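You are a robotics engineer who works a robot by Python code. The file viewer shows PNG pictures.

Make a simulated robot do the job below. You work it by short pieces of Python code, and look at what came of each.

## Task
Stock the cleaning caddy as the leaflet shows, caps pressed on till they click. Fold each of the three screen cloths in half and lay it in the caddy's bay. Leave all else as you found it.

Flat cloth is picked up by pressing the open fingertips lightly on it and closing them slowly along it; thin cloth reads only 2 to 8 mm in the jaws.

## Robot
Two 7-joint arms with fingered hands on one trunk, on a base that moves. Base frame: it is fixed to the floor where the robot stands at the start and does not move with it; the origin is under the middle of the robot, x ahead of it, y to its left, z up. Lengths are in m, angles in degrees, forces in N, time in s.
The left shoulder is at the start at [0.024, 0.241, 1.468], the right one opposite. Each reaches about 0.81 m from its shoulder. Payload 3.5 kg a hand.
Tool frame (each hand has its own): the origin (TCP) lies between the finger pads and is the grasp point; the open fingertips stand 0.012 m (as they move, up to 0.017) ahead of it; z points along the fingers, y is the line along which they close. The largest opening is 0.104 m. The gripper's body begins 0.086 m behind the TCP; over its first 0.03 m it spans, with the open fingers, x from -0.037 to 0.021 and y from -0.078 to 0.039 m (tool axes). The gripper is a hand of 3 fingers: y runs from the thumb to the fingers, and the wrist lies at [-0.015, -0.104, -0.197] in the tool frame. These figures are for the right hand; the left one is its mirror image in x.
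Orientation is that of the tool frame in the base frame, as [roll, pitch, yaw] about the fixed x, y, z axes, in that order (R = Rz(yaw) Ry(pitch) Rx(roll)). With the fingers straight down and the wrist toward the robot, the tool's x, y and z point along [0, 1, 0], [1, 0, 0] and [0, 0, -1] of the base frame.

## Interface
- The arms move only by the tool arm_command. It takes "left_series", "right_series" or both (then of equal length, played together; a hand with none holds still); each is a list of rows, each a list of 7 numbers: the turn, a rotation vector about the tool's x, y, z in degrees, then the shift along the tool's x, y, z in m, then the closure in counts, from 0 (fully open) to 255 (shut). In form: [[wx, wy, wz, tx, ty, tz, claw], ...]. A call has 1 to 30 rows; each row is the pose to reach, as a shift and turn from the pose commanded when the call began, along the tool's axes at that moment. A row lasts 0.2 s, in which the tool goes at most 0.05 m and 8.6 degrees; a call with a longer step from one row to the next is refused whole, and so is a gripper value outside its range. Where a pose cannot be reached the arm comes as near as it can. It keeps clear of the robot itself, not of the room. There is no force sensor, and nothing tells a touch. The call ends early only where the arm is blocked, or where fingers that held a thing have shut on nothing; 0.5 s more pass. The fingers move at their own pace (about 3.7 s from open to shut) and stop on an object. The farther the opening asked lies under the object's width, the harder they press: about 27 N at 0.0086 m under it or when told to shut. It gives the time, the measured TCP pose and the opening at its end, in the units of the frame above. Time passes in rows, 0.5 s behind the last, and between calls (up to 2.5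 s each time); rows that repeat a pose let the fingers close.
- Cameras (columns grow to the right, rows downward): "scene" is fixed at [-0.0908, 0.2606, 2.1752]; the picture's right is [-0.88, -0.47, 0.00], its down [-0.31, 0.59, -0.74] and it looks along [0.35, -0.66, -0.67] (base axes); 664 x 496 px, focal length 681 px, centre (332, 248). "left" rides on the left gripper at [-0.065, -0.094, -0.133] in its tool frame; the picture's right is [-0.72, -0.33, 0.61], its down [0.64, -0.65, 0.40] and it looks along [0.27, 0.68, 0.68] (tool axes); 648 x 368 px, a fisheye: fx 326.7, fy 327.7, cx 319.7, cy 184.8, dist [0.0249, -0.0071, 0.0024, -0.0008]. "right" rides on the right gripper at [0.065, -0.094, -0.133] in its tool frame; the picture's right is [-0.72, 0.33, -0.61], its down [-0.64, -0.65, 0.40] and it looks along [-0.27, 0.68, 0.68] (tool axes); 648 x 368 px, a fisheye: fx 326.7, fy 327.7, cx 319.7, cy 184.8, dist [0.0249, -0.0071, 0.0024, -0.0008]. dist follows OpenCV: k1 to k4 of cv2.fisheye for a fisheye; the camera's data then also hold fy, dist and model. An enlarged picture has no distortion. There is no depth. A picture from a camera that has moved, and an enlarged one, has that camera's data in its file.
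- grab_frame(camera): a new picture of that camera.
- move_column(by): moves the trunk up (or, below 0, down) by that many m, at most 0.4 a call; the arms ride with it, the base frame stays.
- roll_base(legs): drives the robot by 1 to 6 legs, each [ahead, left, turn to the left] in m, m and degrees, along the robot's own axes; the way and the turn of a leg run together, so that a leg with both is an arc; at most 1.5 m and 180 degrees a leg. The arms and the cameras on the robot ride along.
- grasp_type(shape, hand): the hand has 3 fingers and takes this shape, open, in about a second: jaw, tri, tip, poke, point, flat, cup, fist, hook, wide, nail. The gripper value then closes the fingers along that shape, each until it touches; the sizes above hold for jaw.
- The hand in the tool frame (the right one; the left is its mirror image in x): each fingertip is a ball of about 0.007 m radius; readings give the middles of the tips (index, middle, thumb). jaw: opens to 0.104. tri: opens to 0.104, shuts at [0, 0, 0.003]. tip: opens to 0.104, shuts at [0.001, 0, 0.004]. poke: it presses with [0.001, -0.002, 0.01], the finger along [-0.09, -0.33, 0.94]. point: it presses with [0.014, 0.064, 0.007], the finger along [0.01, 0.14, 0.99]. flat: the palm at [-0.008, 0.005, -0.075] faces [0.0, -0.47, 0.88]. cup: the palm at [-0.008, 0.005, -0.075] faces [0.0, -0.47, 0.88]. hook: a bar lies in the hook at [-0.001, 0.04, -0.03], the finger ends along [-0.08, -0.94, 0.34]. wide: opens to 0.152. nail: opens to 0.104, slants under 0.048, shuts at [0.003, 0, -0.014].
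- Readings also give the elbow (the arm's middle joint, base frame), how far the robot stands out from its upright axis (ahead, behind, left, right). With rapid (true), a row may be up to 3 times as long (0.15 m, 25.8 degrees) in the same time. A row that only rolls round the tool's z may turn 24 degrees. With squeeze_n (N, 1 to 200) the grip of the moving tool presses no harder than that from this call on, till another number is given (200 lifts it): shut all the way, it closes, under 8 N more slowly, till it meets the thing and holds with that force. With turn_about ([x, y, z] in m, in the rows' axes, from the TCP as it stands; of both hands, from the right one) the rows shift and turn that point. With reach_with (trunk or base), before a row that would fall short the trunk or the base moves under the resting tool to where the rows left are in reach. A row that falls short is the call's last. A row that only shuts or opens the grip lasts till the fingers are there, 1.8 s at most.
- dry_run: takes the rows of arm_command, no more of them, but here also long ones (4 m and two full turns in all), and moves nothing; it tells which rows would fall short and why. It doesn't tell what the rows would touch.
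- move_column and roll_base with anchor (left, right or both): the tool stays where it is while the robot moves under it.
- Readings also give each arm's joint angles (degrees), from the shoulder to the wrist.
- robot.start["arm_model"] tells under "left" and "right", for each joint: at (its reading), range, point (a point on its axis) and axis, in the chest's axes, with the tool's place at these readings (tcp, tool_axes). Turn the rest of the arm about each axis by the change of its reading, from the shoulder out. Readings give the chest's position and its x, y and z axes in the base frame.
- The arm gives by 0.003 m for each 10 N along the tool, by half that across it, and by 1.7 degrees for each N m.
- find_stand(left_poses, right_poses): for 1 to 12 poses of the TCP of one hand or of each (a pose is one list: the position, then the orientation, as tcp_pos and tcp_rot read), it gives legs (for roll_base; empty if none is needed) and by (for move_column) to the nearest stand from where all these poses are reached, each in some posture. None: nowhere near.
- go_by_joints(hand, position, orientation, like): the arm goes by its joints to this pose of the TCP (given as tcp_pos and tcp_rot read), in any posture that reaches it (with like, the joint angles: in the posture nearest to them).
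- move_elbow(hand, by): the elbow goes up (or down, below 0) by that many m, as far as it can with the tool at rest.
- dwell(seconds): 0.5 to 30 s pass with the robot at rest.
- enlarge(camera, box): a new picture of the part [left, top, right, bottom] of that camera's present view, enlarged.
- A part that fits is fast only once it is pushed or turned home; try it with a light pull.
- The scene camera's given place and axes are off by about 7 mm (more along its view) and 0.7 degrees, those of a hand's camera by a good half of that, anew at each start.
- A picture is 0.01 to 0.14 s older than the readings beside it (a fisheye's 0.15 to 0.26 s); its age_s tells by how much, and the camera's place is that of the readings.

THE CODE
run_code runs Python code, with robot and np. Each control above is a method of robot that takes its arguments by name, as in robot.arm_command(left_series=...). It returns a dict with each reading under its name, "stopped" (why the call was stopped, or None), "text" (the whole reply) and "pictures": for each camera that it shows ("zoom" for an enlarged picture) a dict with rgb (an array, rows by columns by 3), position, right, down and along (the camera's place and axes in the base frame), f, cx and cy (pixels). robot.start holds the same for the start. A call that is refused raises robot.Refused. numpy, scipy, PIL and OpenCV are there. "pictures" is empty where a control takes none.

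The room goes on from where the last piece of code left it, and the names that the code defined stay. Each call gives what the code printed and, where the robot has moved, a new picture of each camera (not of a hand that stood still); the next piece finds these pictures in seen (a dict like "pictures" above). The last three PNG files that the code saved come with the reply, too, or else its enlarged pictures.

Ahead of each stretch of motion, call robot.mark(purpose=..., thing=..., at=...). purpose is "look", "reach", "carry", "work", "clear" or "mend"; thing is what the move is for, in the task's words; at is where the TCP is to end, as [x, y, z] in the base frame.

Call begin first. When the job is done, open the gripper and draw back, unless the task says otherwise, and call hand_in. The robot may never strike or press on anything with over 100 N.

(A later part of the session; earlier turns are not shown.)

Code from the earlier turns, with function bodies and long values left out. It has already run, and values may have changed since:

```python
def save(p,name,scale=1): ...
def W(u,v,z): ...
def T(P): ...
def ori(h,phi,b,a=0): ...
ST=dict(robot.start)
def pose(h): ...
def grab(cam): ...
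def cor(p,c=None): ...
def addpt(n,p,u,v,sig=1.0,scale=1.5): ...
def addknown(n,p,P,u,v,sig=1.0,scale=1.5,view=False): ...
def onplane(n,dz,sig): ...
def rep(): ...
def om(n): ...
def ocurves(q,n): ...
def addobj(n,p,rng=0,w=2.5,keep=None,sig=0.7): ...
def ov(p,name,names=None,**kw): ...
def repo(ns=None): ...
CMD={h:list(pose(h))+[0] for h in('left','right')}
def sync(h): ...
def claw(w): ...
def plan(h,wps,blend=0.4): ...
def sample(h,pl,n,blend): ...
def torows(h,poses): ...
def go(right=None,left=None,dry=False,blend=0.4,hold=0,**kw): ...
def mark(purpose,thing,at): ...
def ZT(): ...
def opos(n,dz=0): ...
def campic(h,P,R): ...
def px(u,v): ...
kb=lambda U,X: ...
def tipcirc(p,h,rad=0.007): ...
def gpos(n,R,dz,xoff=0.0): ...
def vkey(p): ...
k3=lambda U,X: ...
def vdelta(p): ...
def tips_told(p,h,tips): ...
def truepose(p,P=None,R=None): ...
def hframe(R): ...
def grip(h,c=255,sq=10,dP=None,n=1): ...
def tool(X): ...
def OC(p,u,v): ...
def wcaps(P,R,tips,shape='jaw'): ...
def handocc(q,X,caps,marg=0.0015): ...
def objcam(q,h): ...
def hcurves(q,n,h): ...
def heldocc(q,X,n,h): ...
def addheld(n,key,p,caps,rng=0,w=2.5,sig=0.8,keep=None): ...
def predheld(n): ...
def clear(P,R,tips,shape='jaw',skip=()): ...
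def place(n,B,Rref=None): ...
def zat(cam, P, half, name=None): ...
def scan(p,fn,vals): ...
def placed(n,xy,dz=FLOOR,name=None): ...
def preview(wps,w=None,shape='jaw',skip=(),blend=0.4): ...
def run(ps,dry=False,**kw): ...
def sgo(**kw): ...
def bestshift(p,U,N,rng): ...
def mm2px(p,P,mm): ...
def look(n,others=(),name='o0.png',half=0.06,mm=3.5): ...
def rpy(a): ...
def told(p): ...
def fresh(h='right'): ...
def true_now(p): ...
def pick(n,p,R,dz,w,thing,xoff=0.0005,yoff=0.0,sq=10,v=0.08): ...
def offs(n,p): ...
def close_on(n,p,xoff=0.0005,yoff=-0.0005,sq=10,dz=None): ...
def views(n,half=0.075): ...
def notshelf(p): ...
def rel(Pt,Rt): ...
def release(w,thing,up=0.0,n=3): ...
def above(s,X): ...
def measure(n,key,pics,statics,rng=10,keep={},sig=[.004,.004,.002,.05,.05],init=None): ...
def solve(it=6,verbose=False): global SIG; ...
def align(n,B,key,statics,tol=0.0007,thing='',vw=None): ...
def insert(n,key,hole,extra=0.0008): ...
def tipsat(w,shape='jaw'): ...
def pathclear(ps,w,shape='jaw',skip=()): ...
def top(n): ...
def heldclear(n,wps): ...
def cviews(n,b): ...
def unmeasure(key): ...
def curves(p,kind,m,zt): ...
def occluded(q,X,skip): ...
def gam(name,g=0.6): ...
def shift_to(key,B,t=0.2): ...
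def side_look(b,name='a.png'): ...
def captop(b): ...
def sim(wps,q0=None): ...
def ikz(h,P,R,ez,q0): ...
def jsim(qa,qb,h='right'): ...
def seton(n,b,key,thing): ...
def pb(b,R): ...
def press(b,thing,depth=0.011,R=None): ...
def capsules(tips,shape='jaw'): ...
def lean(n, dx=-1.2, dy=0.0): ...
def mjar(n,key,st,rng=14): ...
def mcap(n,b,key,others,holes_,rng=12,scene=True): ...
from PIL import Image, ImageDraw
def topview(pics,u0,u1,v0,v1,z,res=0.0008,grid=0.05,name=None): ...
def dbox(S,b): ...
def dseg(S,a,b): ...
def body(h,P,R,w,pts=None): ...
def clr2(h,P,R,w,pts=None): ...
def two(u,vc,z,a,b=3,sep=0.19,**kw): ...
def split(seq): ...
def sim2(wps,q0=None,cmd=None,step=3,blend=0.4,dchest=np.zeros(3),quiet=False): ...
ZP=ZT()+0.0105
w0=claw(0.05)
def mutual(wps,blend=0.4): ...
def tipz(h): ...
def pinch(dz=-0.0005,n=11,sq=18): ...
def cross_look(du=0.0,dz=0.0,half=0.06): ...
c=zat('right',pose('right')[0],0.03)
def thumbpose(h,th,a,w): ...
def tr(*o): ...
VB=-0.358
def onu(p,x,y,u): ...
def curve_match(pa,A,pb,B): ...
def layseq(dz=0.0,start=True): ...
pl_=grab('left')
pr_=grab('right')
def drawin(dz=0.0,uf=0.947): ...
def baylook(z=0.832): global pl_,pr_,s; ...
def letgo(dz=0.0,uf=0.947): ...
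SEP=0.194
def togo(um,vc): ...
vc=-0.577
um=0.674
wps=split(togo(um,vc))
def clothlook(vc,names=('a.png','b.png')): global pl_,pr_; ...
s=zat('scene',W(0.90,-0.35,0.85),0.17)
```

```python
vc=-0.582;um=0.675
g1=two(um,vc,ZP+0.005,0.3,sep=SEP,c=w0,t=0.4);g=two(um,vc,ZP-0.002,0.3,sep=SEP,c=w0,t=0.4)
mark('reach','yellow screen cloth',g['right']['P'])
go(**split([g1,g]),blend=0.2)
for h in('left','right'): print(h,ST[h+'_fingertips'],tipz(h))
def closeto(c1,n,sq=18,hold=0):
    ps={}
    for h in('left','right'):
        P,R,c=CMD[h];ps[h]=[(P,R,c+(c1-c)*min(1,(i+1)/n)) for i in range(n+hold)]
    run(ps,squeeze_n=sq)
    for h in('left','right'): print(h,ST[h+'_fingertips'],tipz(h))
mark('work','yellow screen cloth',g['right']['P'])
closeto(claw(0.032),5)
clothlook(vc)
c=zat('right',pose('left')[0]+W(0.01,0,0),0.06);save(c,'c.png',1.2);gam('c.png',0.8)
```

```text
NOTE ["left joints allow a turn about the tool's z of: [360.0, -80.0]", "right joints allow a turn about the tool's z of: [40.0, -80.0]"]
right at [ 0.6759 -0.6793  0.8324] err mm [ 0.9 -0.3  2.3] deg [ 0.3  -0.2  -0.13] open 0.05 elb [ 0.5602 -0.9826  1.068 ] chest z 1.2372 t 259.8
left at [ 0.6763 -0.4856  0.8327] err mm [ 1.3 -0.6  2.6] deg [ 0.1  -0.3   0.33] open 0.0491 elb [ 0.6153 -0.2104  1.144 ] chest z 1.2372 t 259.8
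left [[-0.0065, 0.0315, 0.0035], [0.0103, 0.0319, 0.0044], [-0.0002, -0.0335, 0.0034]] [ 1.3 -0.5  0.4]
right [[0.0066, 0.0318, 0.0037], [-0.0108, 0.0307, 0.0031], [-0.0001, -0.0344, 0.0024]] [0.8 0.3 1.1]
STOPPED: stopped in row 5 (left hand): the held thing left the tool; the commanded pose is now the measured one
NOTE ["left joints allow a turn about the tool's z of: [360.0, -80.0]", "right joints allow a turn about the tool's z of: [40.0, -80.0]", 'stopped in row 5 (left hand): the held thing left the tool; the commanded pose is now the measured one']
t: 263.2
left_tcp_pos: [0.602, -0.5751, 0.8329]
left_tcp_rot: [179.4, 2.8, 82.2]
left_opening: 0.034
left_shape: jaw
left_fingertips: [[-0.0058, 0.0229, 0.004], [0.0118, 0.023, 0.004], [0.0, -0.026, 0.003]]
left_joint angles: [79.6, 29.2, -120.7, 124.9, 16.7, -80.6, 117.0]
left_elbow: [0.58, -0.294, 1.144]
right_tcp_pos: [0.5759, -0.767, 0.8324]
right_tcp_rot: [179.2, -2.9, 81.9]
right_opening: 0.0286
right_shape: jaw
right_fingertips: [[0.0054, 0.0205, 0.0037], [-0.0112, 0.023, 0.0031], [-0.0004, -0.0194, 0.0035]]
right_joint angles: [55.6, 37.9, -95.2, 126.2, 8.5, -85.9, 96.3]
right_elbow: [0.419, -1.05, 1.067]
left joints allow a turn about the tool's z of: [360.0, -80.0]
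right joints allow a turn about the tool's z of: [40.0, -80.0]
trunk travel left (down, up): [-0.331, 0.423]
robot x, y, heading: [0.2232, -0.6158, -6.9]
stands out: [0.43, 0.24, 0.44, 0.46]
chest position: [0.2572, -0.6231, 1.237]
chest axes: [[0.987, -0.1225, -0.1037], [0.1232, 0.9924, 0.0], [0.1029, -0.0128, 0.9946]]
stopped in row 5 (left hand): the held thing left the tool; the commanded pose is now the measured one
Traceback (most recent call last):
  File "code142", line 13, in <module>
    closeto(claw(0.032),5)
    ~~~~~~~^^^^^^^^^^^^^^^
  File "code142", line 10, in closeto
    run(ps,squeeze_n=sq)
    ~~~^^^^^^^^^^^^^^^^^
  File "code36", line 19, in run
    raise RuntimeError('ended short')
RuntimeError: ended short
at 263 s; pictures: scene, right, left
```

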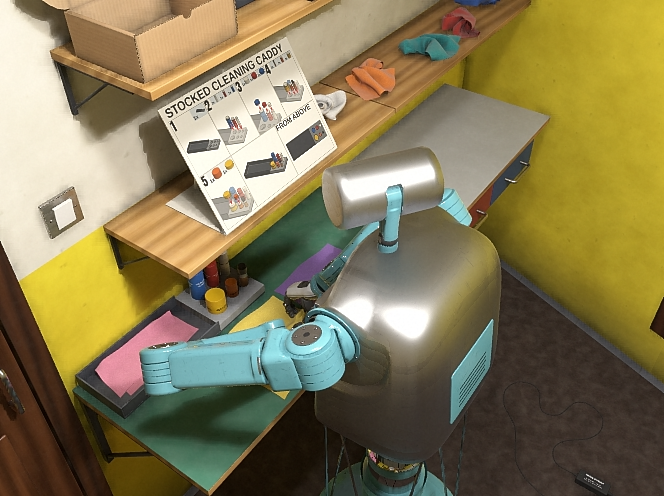

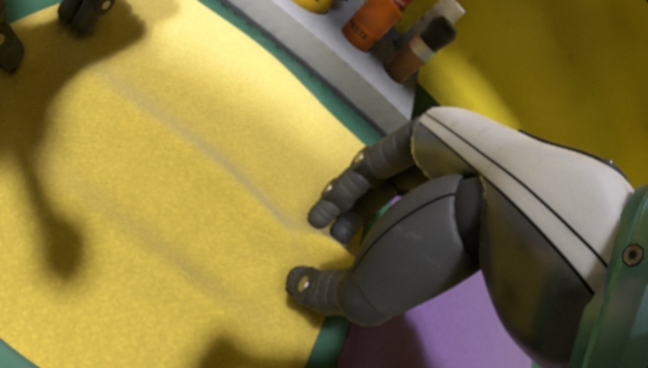

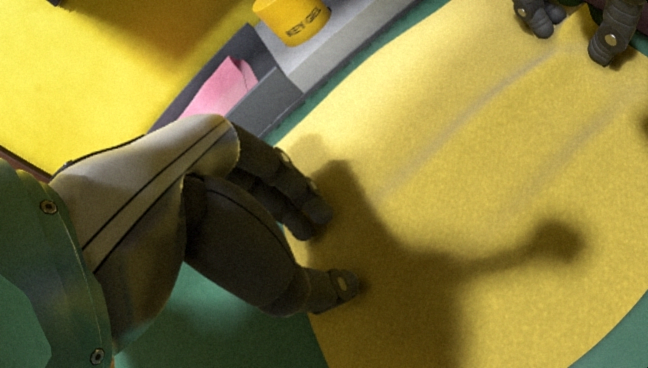

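```python
print({h:(T(CMD[h][0]),CMD[h][2]) for h in CMD})
clothlook(vc)
c1_=zat('right',pose('left')[0]+W(0.01,0,0),0.06);c2_=zat('left',pose('right')[0],0.06)
Image.fromarray(np.hstack([c1_['rgb'],c2_['rgb']])).save('c.png');gam('c.png',0.8)
```

```text
{'left': (array([ 0.6762, -0.4857,  0.8329]), np.float64(176.53846153846155)), 'right': (array([ 0.677 , -0.6794,  0.8324]), np.float64(176.53846153846155))}
at 263 s; pictures: a.png, b.png, c.png
```

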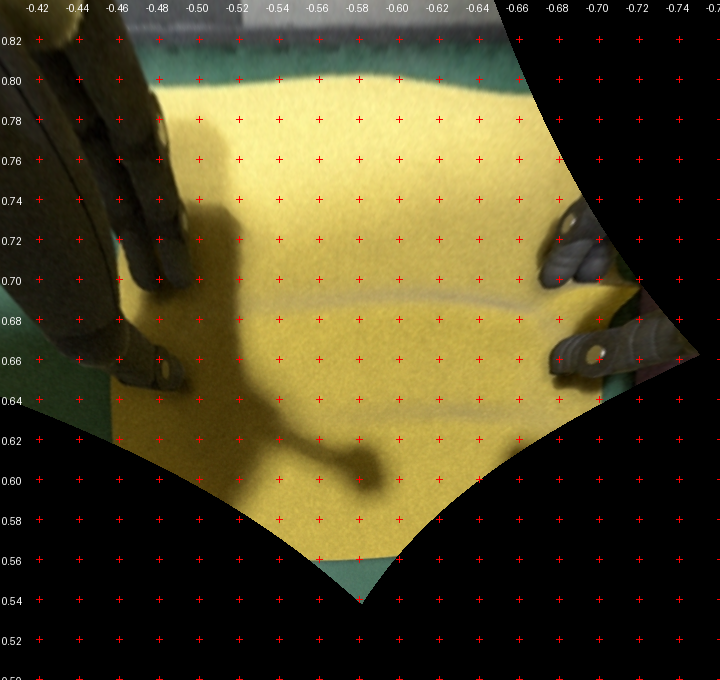

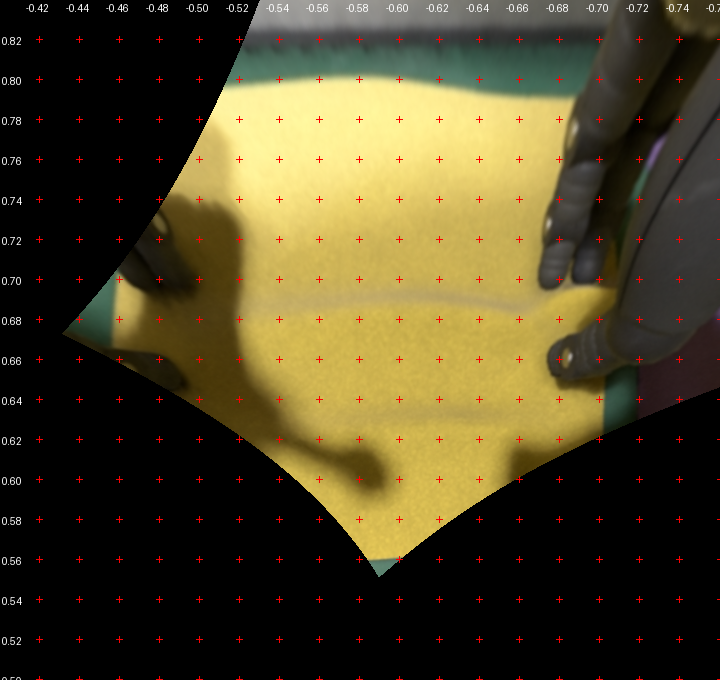

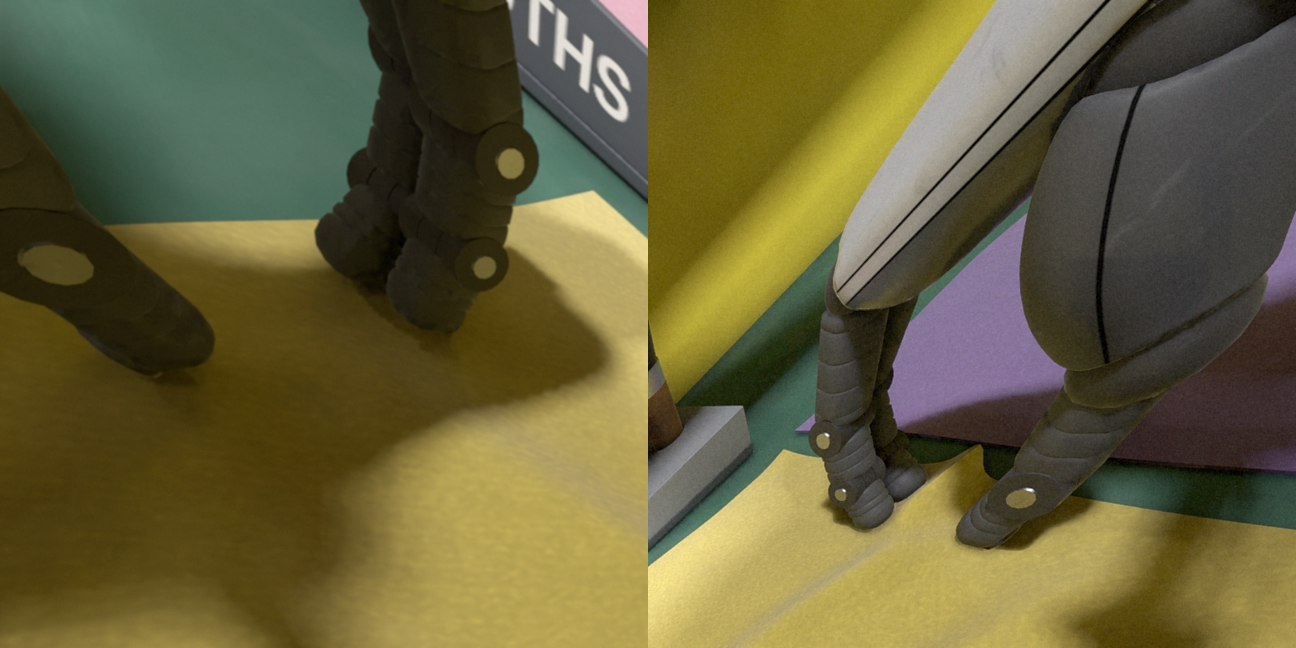

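```python
w1=claw(0.065)
def hp(h,u,z,a=0.3,b=3):
    d=two(u,vc,z,a,b=b,sep=SEP)[h];return d['P'],d['R']
uL=0.6745
cL=CMD['left'][2]
mark('mend','yellow screen cloth',hp('left',uL,ZP-0.0013)[0])
ps=[(*hp('left',uL,ZP+0.004),cL)]+[(*hp('left',uL,ZP+0.005),cL+(w1-cL)*min(1,i/5)) for i in range(1,7)]+[(*hp('left',uL,ZP+0.002,0),w1),(*hp('left',uL,ZP-0.0013,0),w1)]
run({'left':ps},squeeze_n=18)
print(ST['left_fingertips'],tipz('left'))
mark('work','yellow screen cloth',hp('left',uL,ZP-0.0013)[0])
cs=np.linspace(w1,claw(0.03),8)[1:]
run({'left':[(*hp('left',uL,ZP-0.0013,0),c) for c in cs]},squeeze_n=18)
print(ST['left_fingertips'],tipz('left'))
clothlook(vc)
c1_=zat('right',pose('left')[0]+W(0.01,0,0),0.06);c2_=zat('left',pose('right')[0],0.06)
Image.fromarray(np.hstack([c1_['rgb'],c2_['rgb']])).save('c.png');gam('c.png',0.8)
```

```text
NOTE ["left joints allow a turn about the tool's z of: [360.0, -80.0]"]
left at [ 0.6758 -0.485   0.8328] err mm [1.3 0.  2. ] deg [-0.1  -0.4   0.32] open 0.0637 elb [ 0.614  -0.2086  1.143 ] chest z 1.2372 t 266.5
[[-0.0061, 0.0384, 0.0034], [0.0109, 0.039, 0.0044], [0.0002, -0.0407, 0.0028]] [ 1.4 -0.5  1.1]
NOTE ["left joints allow a turn about the tool's z of: [360.0, -80.0]"]
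left at [ 0.6766 -0.485   0.8333] err mm [2.1 0.  2.5] deg [-0.1  -0.6   0.33] open 0.0311 elb [ 0.614  -0.2086  1.143 ] chest z 1.2371 t 269.5
[[-0.0059, 0.022, 0.004], [0.0105, 0.0225, 0.0038], [0.0001, -0.0231, 0.0027]] [1.3 0.6 1.8]
at 269 s; pictures: scene, a.png, b.png, c.png
```

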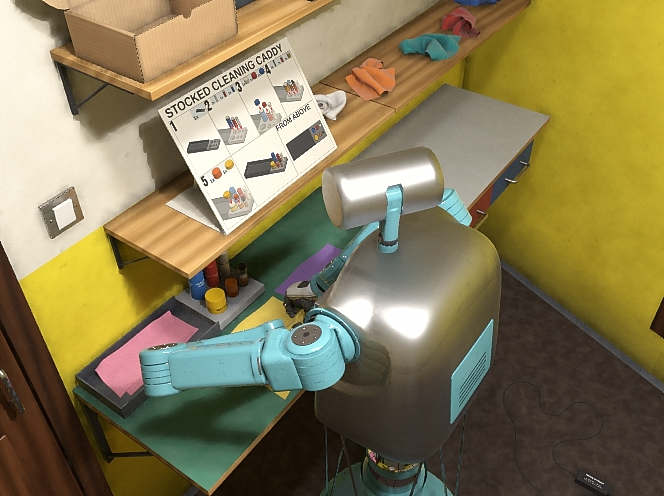

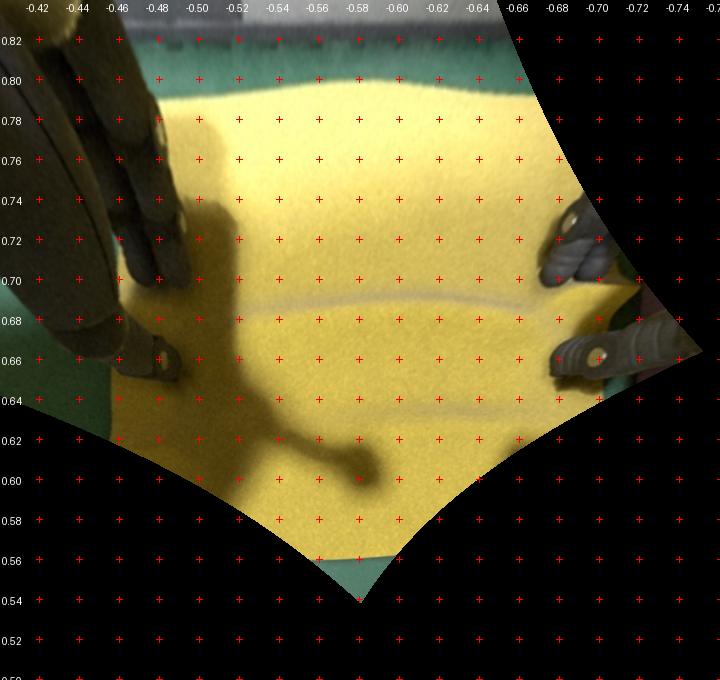

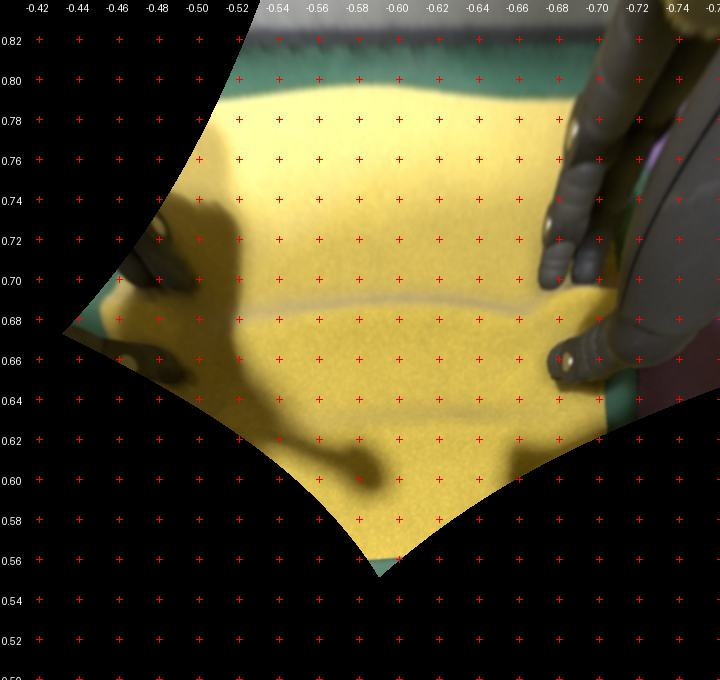

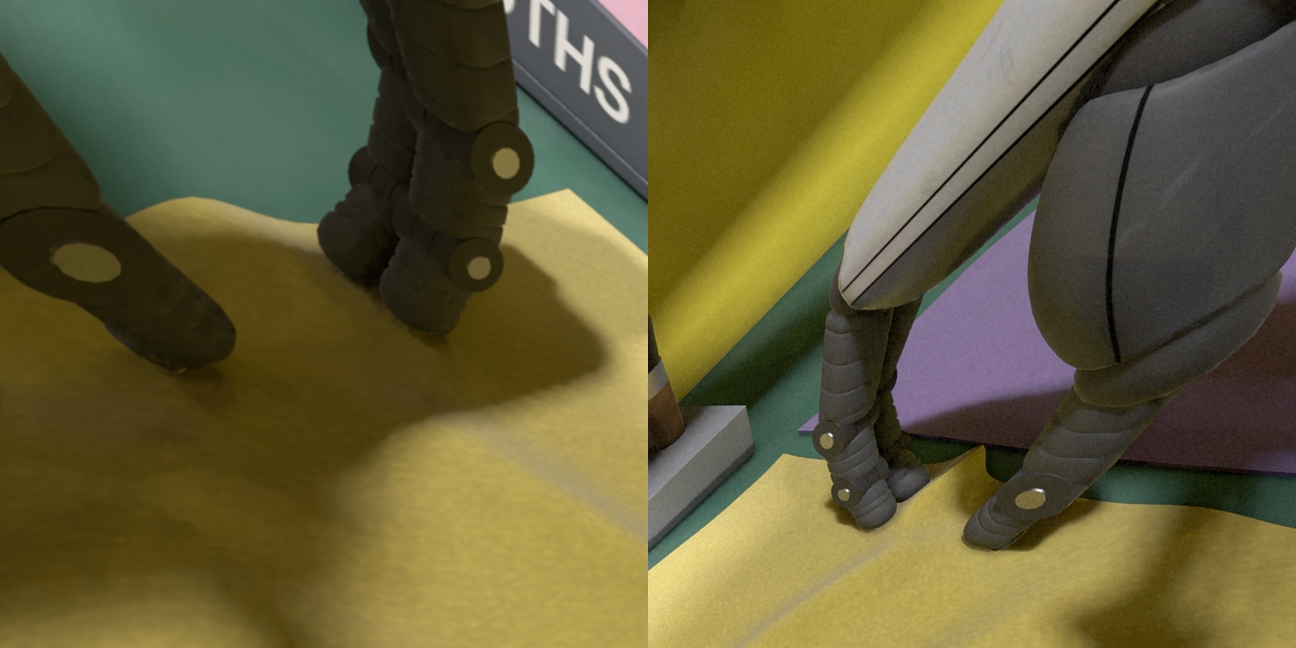

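```python
cs=np.linspace(claw(0.03),claw(0.016),5)
Lp=hp('left',0.6745,ZP-0.0015,0.9);Rq=hp('right',0.6755,ZP-0.0012,0.6)
mark('work','yellow screen cloth',Rq[0])
try:
    run({'left':[(*Lp,c) for c in cs],'right':[(*Rq,c) for c in cs]},squeeze_n=18)
except RuntimeError as e: print(e)
for h in('left','right'): print(h,ST[h+'_fingertips'],tipz(h))
def both_look():
    c1_=zat('right',pose('left')[0]+W(0.01,0,0),0.06);c2_=zat('left',pose('right')[0],0.06)
    Image.fromarray(np.hstack([c1_['rgb'],c2_['rgb']])).save('c.png');gam('c.png',0.8)
clothlook(vc);both_look()
```

```text
NOTE ["left joints allow a turn about the tool's z of: [360.0, -80.0]", "right joints allow a turn about the tool's z of: [40.0, -80.0]"]
left at [ 0.6757 -0.4851  0.8318] err mm [ 1.2 -0.1  1.2] deg [-0.1  -0.1  -0.15] open 0.0119 elb [ 0.614  -0.2086  1.142 ] chest z 1.2371 t 271.4
right at [ 0.6754 -0.6789  0.8317] err mm [-0.1  0.1  0.8] deg [ 0.   -0.1  -0.14] open 0.0138 elb [ 0.5599 -0.9806  1.067 ] chest z 1.2371 t 271.4
left [[-0.0059, 0.0102, 0.0041], [0.0119, 0.0134, 0.0031], [-0.0002, -0.0103, 0.0029]] [-0.4 -0.3  0.1]
right [[0.0046, 0.0102, 0.0034], [-0.0109, 0.014, 0.0023], [0.0005, -0.007, 0.0005]] [0.1 0.4 2.5]
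at 272 s; pictures: scene, right, left, a.png, b.png, c.png
```

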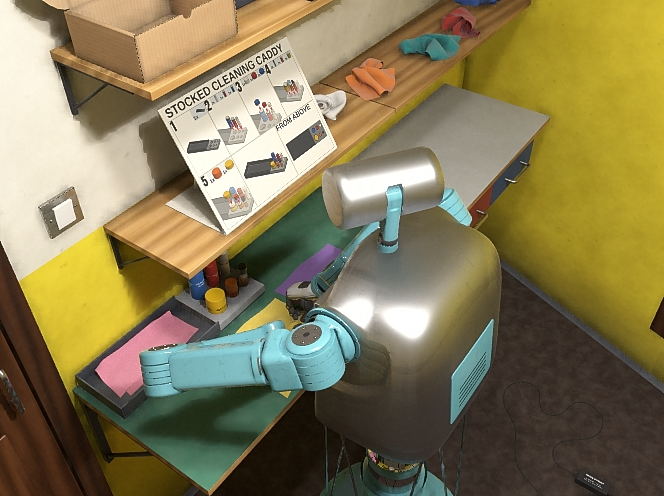

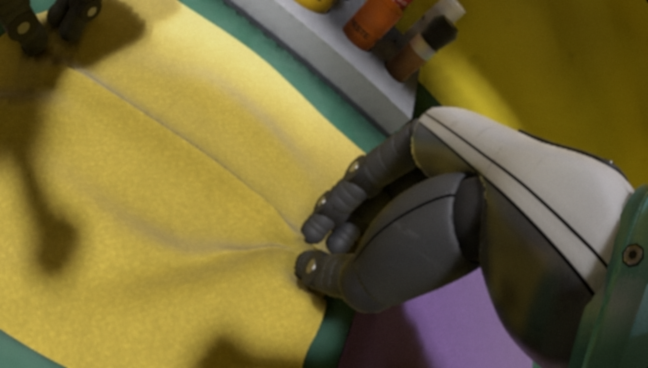

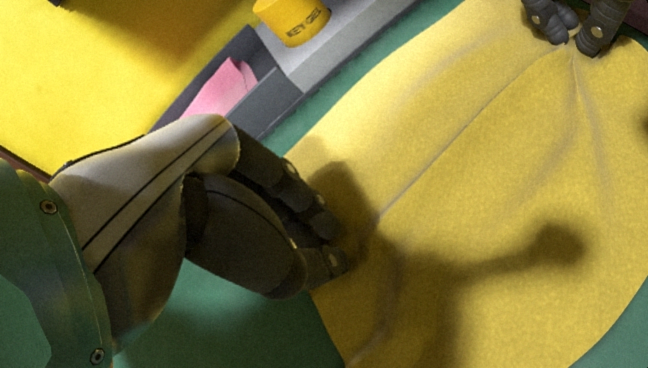

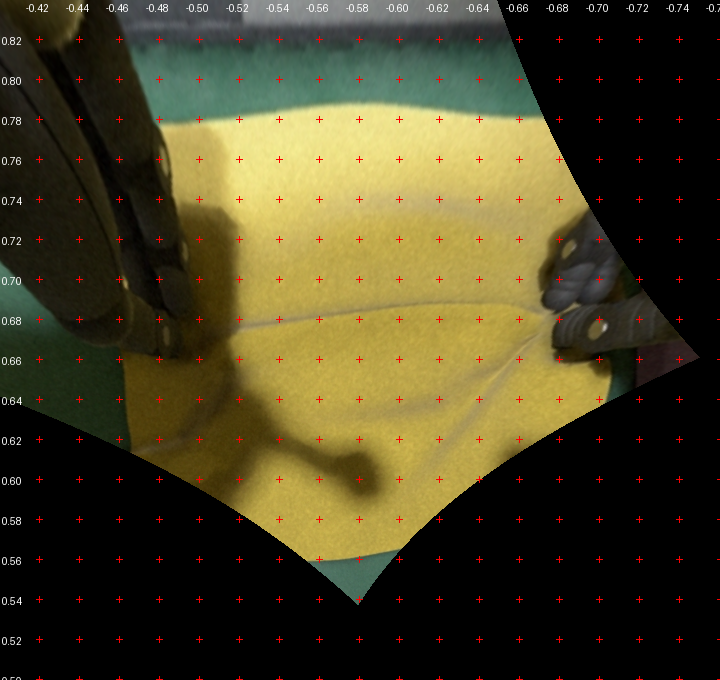

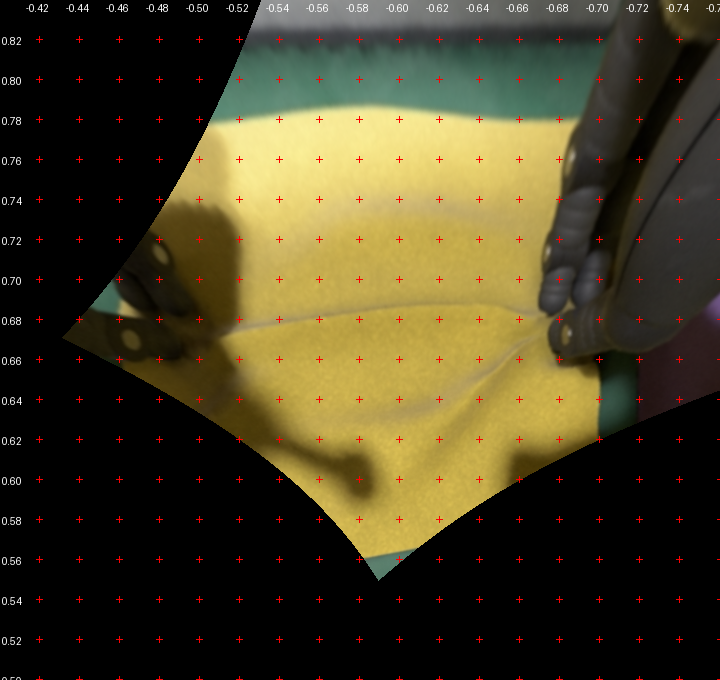

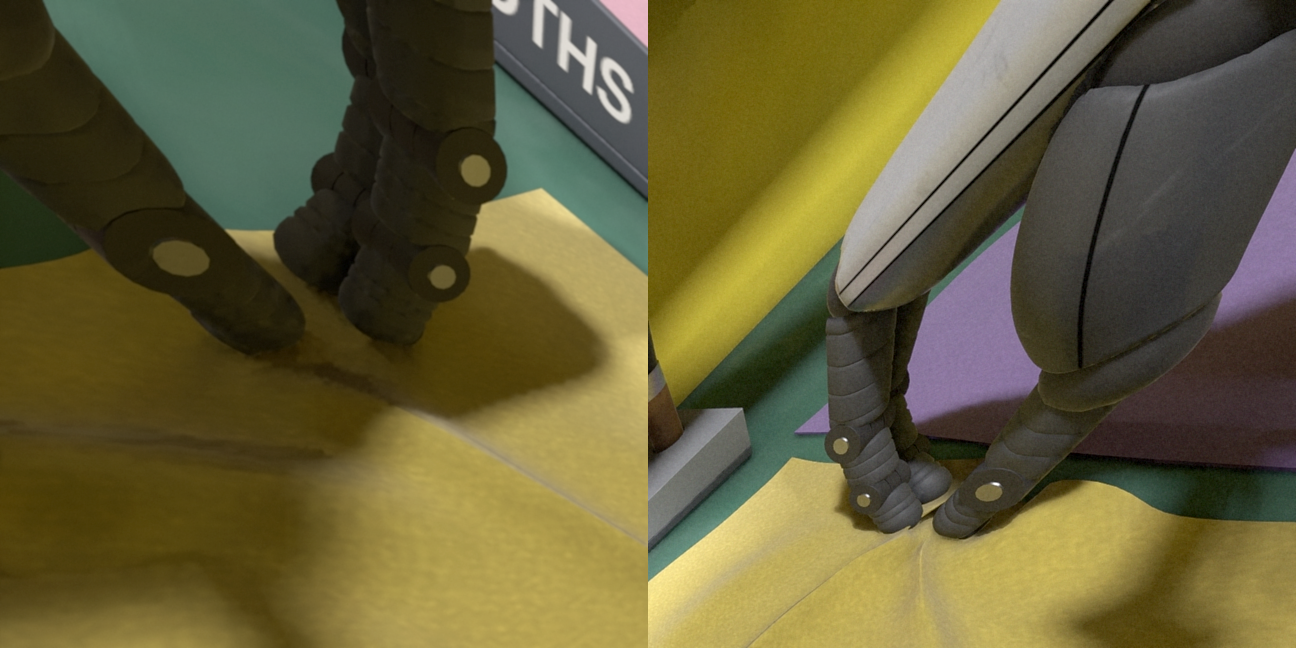

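```python
s=zat('scene',W(0.58,-0.47,0.823),0.1)
topview([s],0.50,0.70,-0.60,-0.40,ZT()+0.001,res=0.0003,grid=0.02,name='a.png');save(s,'b.png',1.2)
l=zat('left',W(0.62,-0.48,0.823),0.08);r_=zat('right',W(0.64,-0.47,0.823),0.08)
Image.fromarray(np.hstack([l['rgb'],r_['rgb']])).save('c.png');gam('c.png',0.8)
```

```text
at 272 s; pictures: a.png, b.png, c.png
```

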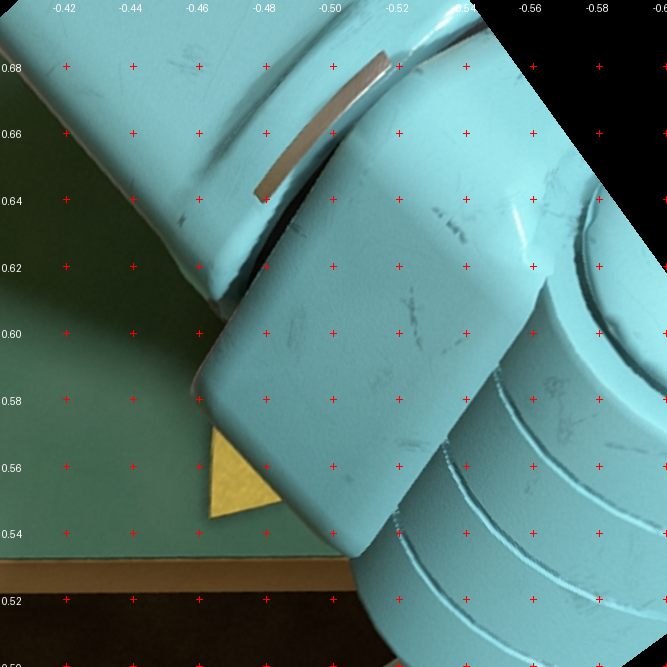

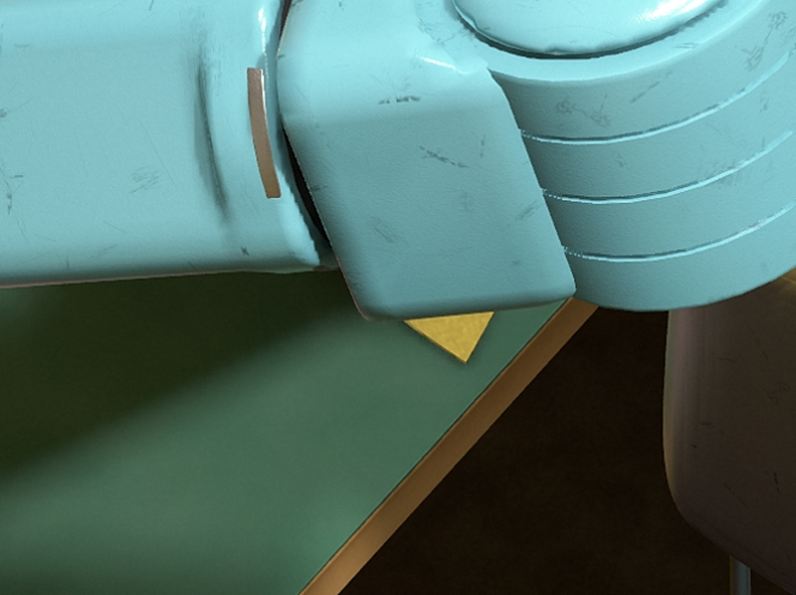

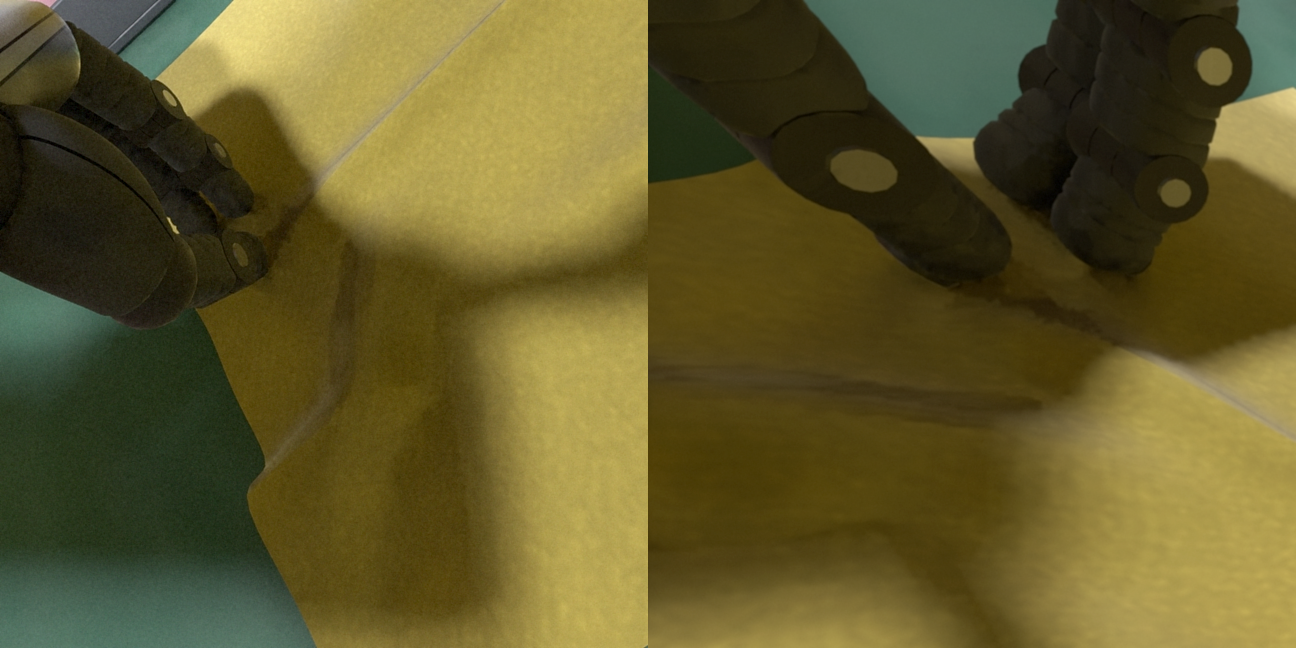

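```python
vL=vc+SEP/2
def fingerpose(h,uf,a,w,press):
    # pose with the middle fingertip at u=uf and the lowest tip 'press' below the table's level
    R=ori(h,0,3,a);m=1 if h=='right' else -1
    tips=np.array([[0.006*m,w/2+0.0068,0.004],[-0.011*m,w/2+0.0068,0.004],[0,-w/2-0.008,0.003]])@R.T
    Tt=T(tips);v=vc+(SEP/2 if h=='left' else -SEP/2)
    return W(uf-Tt[1,0],v,ZT()+0.007-press-Tt[:,2].min()),R,claw(w)
ps=[fingerpose('left',uf,a,w,0.0015) for uf,a,w in((0.688,-4,0.016),(0.690,-7,0.021),(0.692,-7,0.026),(0.694,-7,0.031),(0.696,-6,0.036),(0.698,-6,0.041),(0.699,-5,0.046),(0.699,-5,0.051),(0.699,-5,0.055),(0.699,-5,0.055))]
print([np.round(T(p[0]),4) for p in ps[::3]])
mark('mend','yellow screen cloth',ps[-1][0])
try: run({'left':ps})
except RuntimeError as e: print(e)
print(ST['left_fingertips'],tipz('left'))
def nearleft():
    s=zat('scene',W(0.58,-0.47,0.823),0.1);topview([s],0.50,0.70,-0.60,-0.40,ZT()+0.001,res=0.0005,grid=0.02,name='b.png')
clothlook(vc);nearleft()
l=zat('left',W(0.62,-0.48,0.823),0.08);r_=zat('right',W(0.66,-0.47,0.823),0.08)
Image.fromarray(np.hstack([l['rgb'],r_['rgb']])).save('c.png');gam('c.png',0.8)
```

```text
[array([ 0.6736, -0.485 ,  0.8327]), array([ 0.6724, -0.485 ,  0.8344]), array([ 0.6697, -0.485 ,  0.8343]), array([ 0.6652, -0.485 ,  0.8346])]
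NOTE ["left joints allow a turn about the tool's z of: [80.0, -80.0]"]
left at [ 0.6646 -0.4849  0.8366] err mm [-0.7  0.1  2. ] deg [-0.21 -0.21 -0.15] open 0.0559 elb [ 0.6156 -0.2053  1.152 ] chest z 1.2366 t 274.9
[[-0.0061, 0.0347, 0.0042], [0.0115, 0.0368, 0.0046], [0.0009, -0.0348, 0.0031]] [ 1.3 -0.3  7.8]
at 275 s; pictures: scene, left, a.png, b.png, c.png
```

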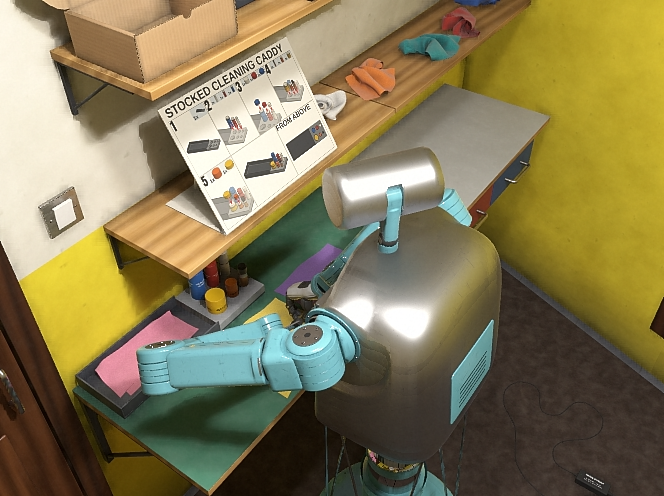

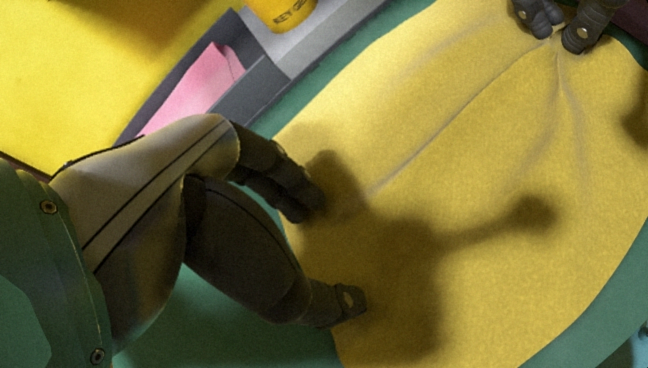

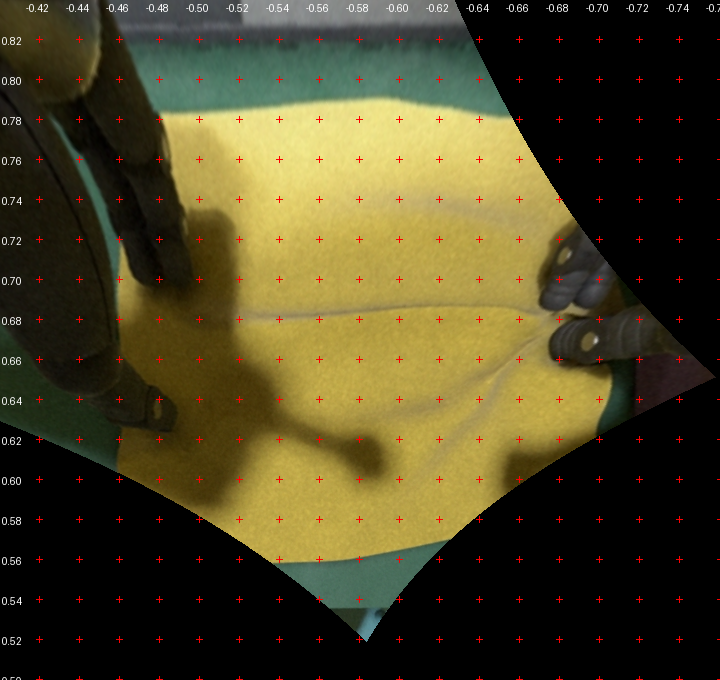

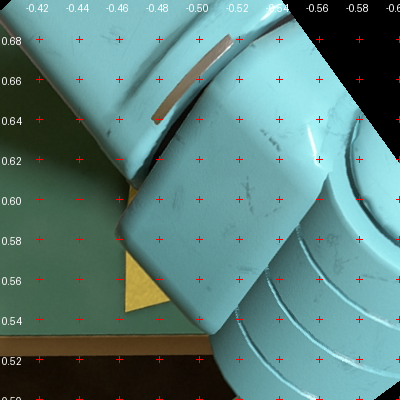

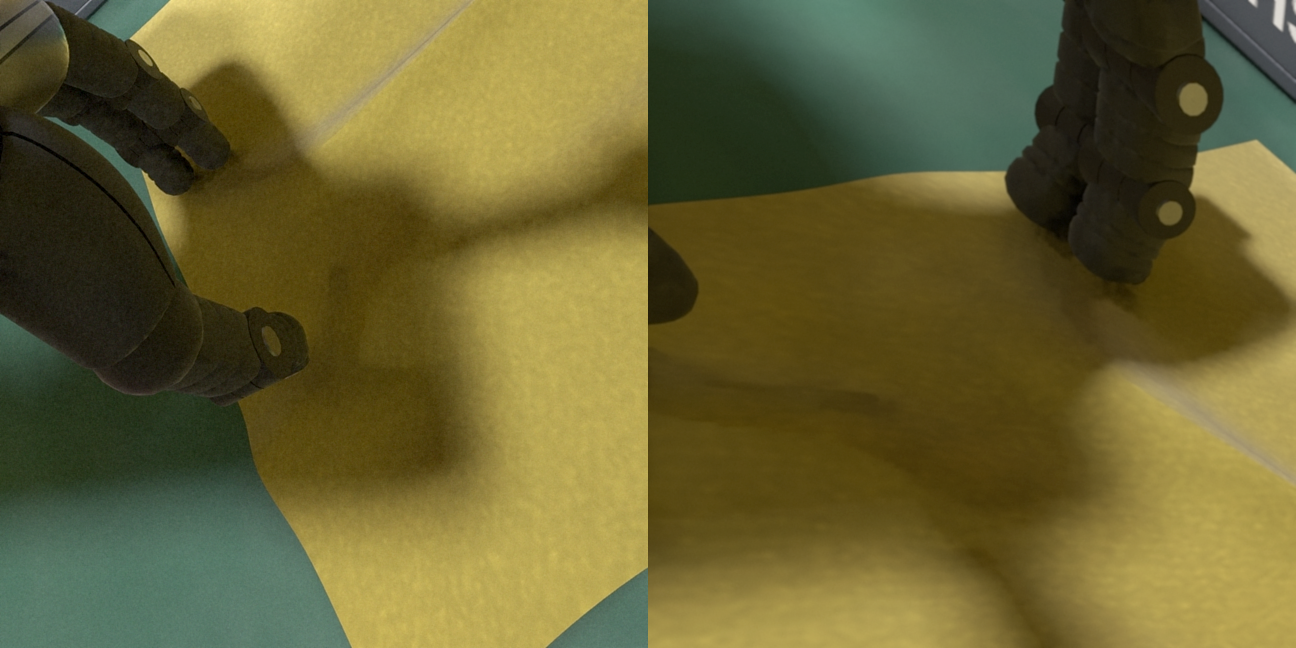

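```python
ps=[fingerpose('left',uf,a,w,p_) for uf,a,w,p_ in((0.699,-1.5,0.055,0.0015),(0.699,2.3,0.055,0.002),(0.699,2.3,0.055,0.002))]
ps+=[fingerpose('left',0.699,a,w,0.002) for a,w in zip(np.linspace(2.3,3.2,7),np.linspace(0.051,0.028,7))]
mark('work','yellow screen cloth',ps[-1][0])
try: run({'left':ps})
except RuntimeError as e: print(e)
print(ST['left_fingertips'],tipz('left'))
clothlook(vc);nearleft()
l=zat('left',W(0.65,-0.48,0.823),0.08);r_=zat('right',W(0.68,-0.47,0.823),0.08)
Image.fromarray(np.hstack([l['rgb'],r_['rgb']])).save('c.png');gam('c.png',0.8)
```

```text
NOTE ["left joints allow a turn about the tool's z of: [360.0, -80.0]"]
left at [ 0.6806 -0.4852  0.8335] err mm [ 2.7 -0.2  2.7] deg [-0.21 -0.19 -0.12] open 0.0257 elb [ 0.6141 -0.2096  1.141 ] chest z 1.2373 t 277.4
[[-0.0068, 0.0205, 0.0049], [0.0116, 0.0209, 0.0039], [-0.0001, -0.0203, 0.0031]] [1.6 1.6 0.6]
at 277 s; pictures: scene, left, a.png, b.png, c.png
```

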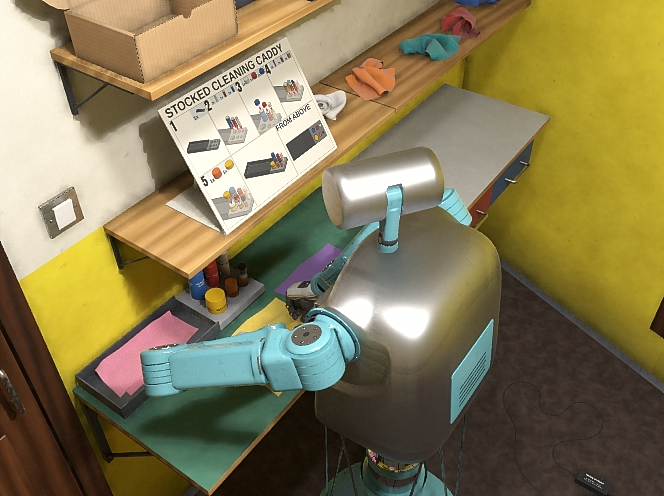

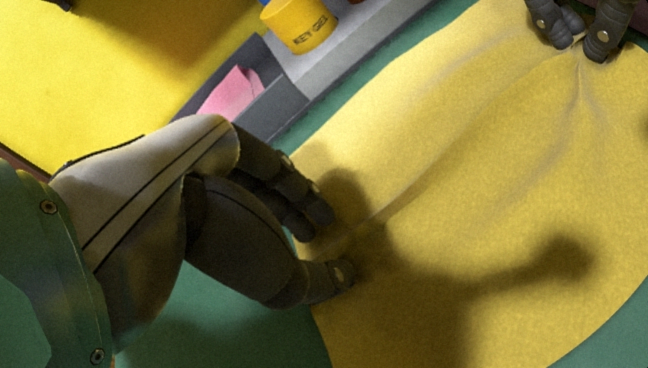

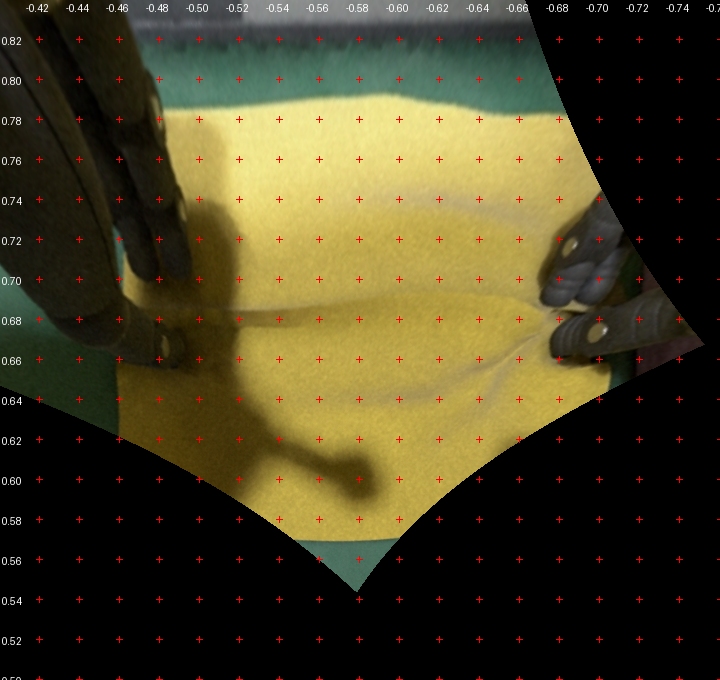

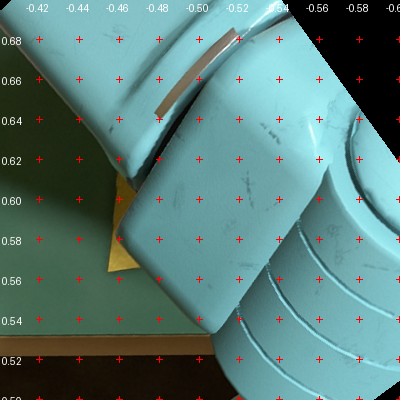

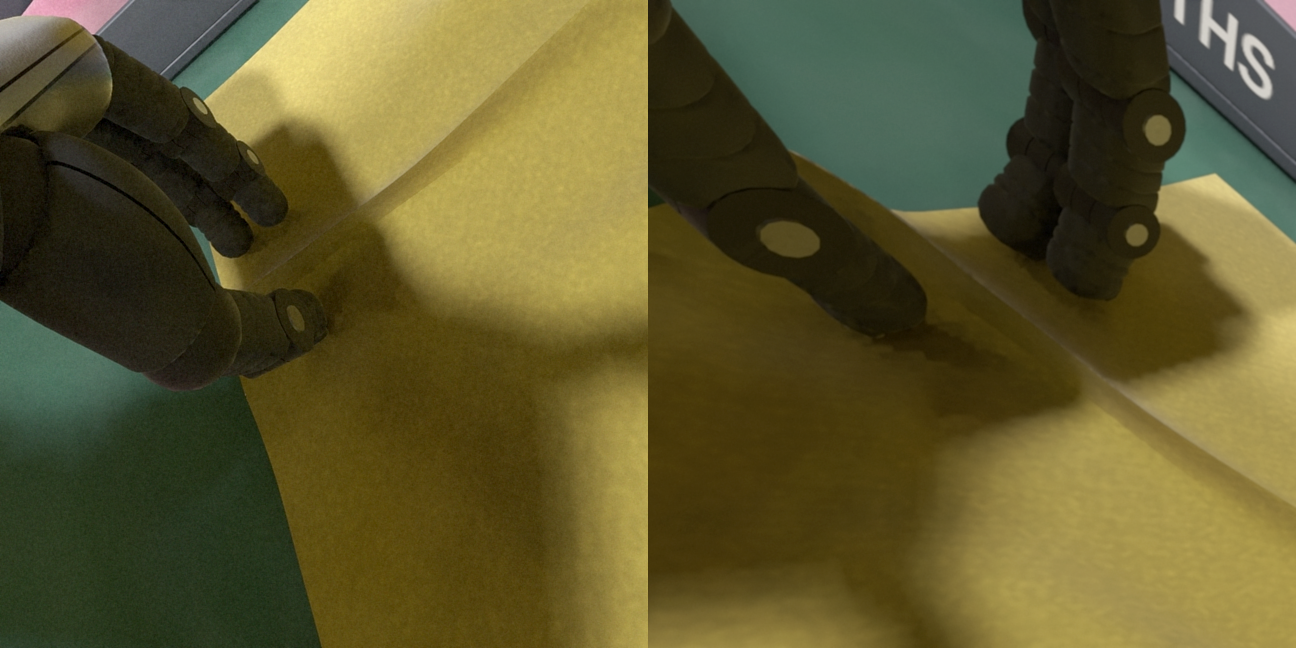

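```python
Pl,Rl,cl=CMD['left'];Pr,Rr,cr=CMD['right']
n=6
psl=[(Pl+W(-0.002*i/n,0,0.0004),Rl,cl+(255-cl)*i/n) for i in range(1,n+1)];psr=[(Pr,Rr,c) for c in [cr]*3+list(np.linspace(cr,255,4)[1:])]
mark('work','yellow screen cloth',Pr)
try: run({'left':psl+[psl[-1]]*2,'right':psr+[psr[-1]]*2},squeeze_n=18)
except RuntimeError as e: print(e)
for h in('left','right'): print(h,ST[h+'_fingertips'],tipz(h))
clothlook(vc);nearleft();both_look()
```

```text
NOTE ["left joints allow a turn about the tool's z of: [360.0, -80.0]", "right joints allow a turn about the tool's z of: [40.0, -80.0]"]
left at [ 0.6765 -0.4848  0.8318] err mm [0.6 0.2 0.6] deg [-0.21 -0.19 -0.12] open 0.0051 elb [ 0.6132 -0.2097  1.139 ] chest z 1.2373 t 280.3
right at [ 0.6764 -0.6788  0.8325] err mm [0.9 0.2 1.6] deg [-0.   -0.3  -0.15] open 0.0062 elb [ 0.5609 -0.9805  1.067 ] chest z 1.2373 t 280.3
left [[-0.0069, 0.0081, 0.0036], [0.0105, 0.0082, 0.0023], [-0.0011, -0.0065, 0.0004]] [0.5 0.8 2.5]
right [[0.0048, 0.009, 0.0041], [-0.0116, 0.0088, 0.0023], [-0.0009, -0.0059, 0.0015]] [0.2 1.1 2.3]
at 280 s; pictures: scene, right, left, a.png, b.png, c.png
```

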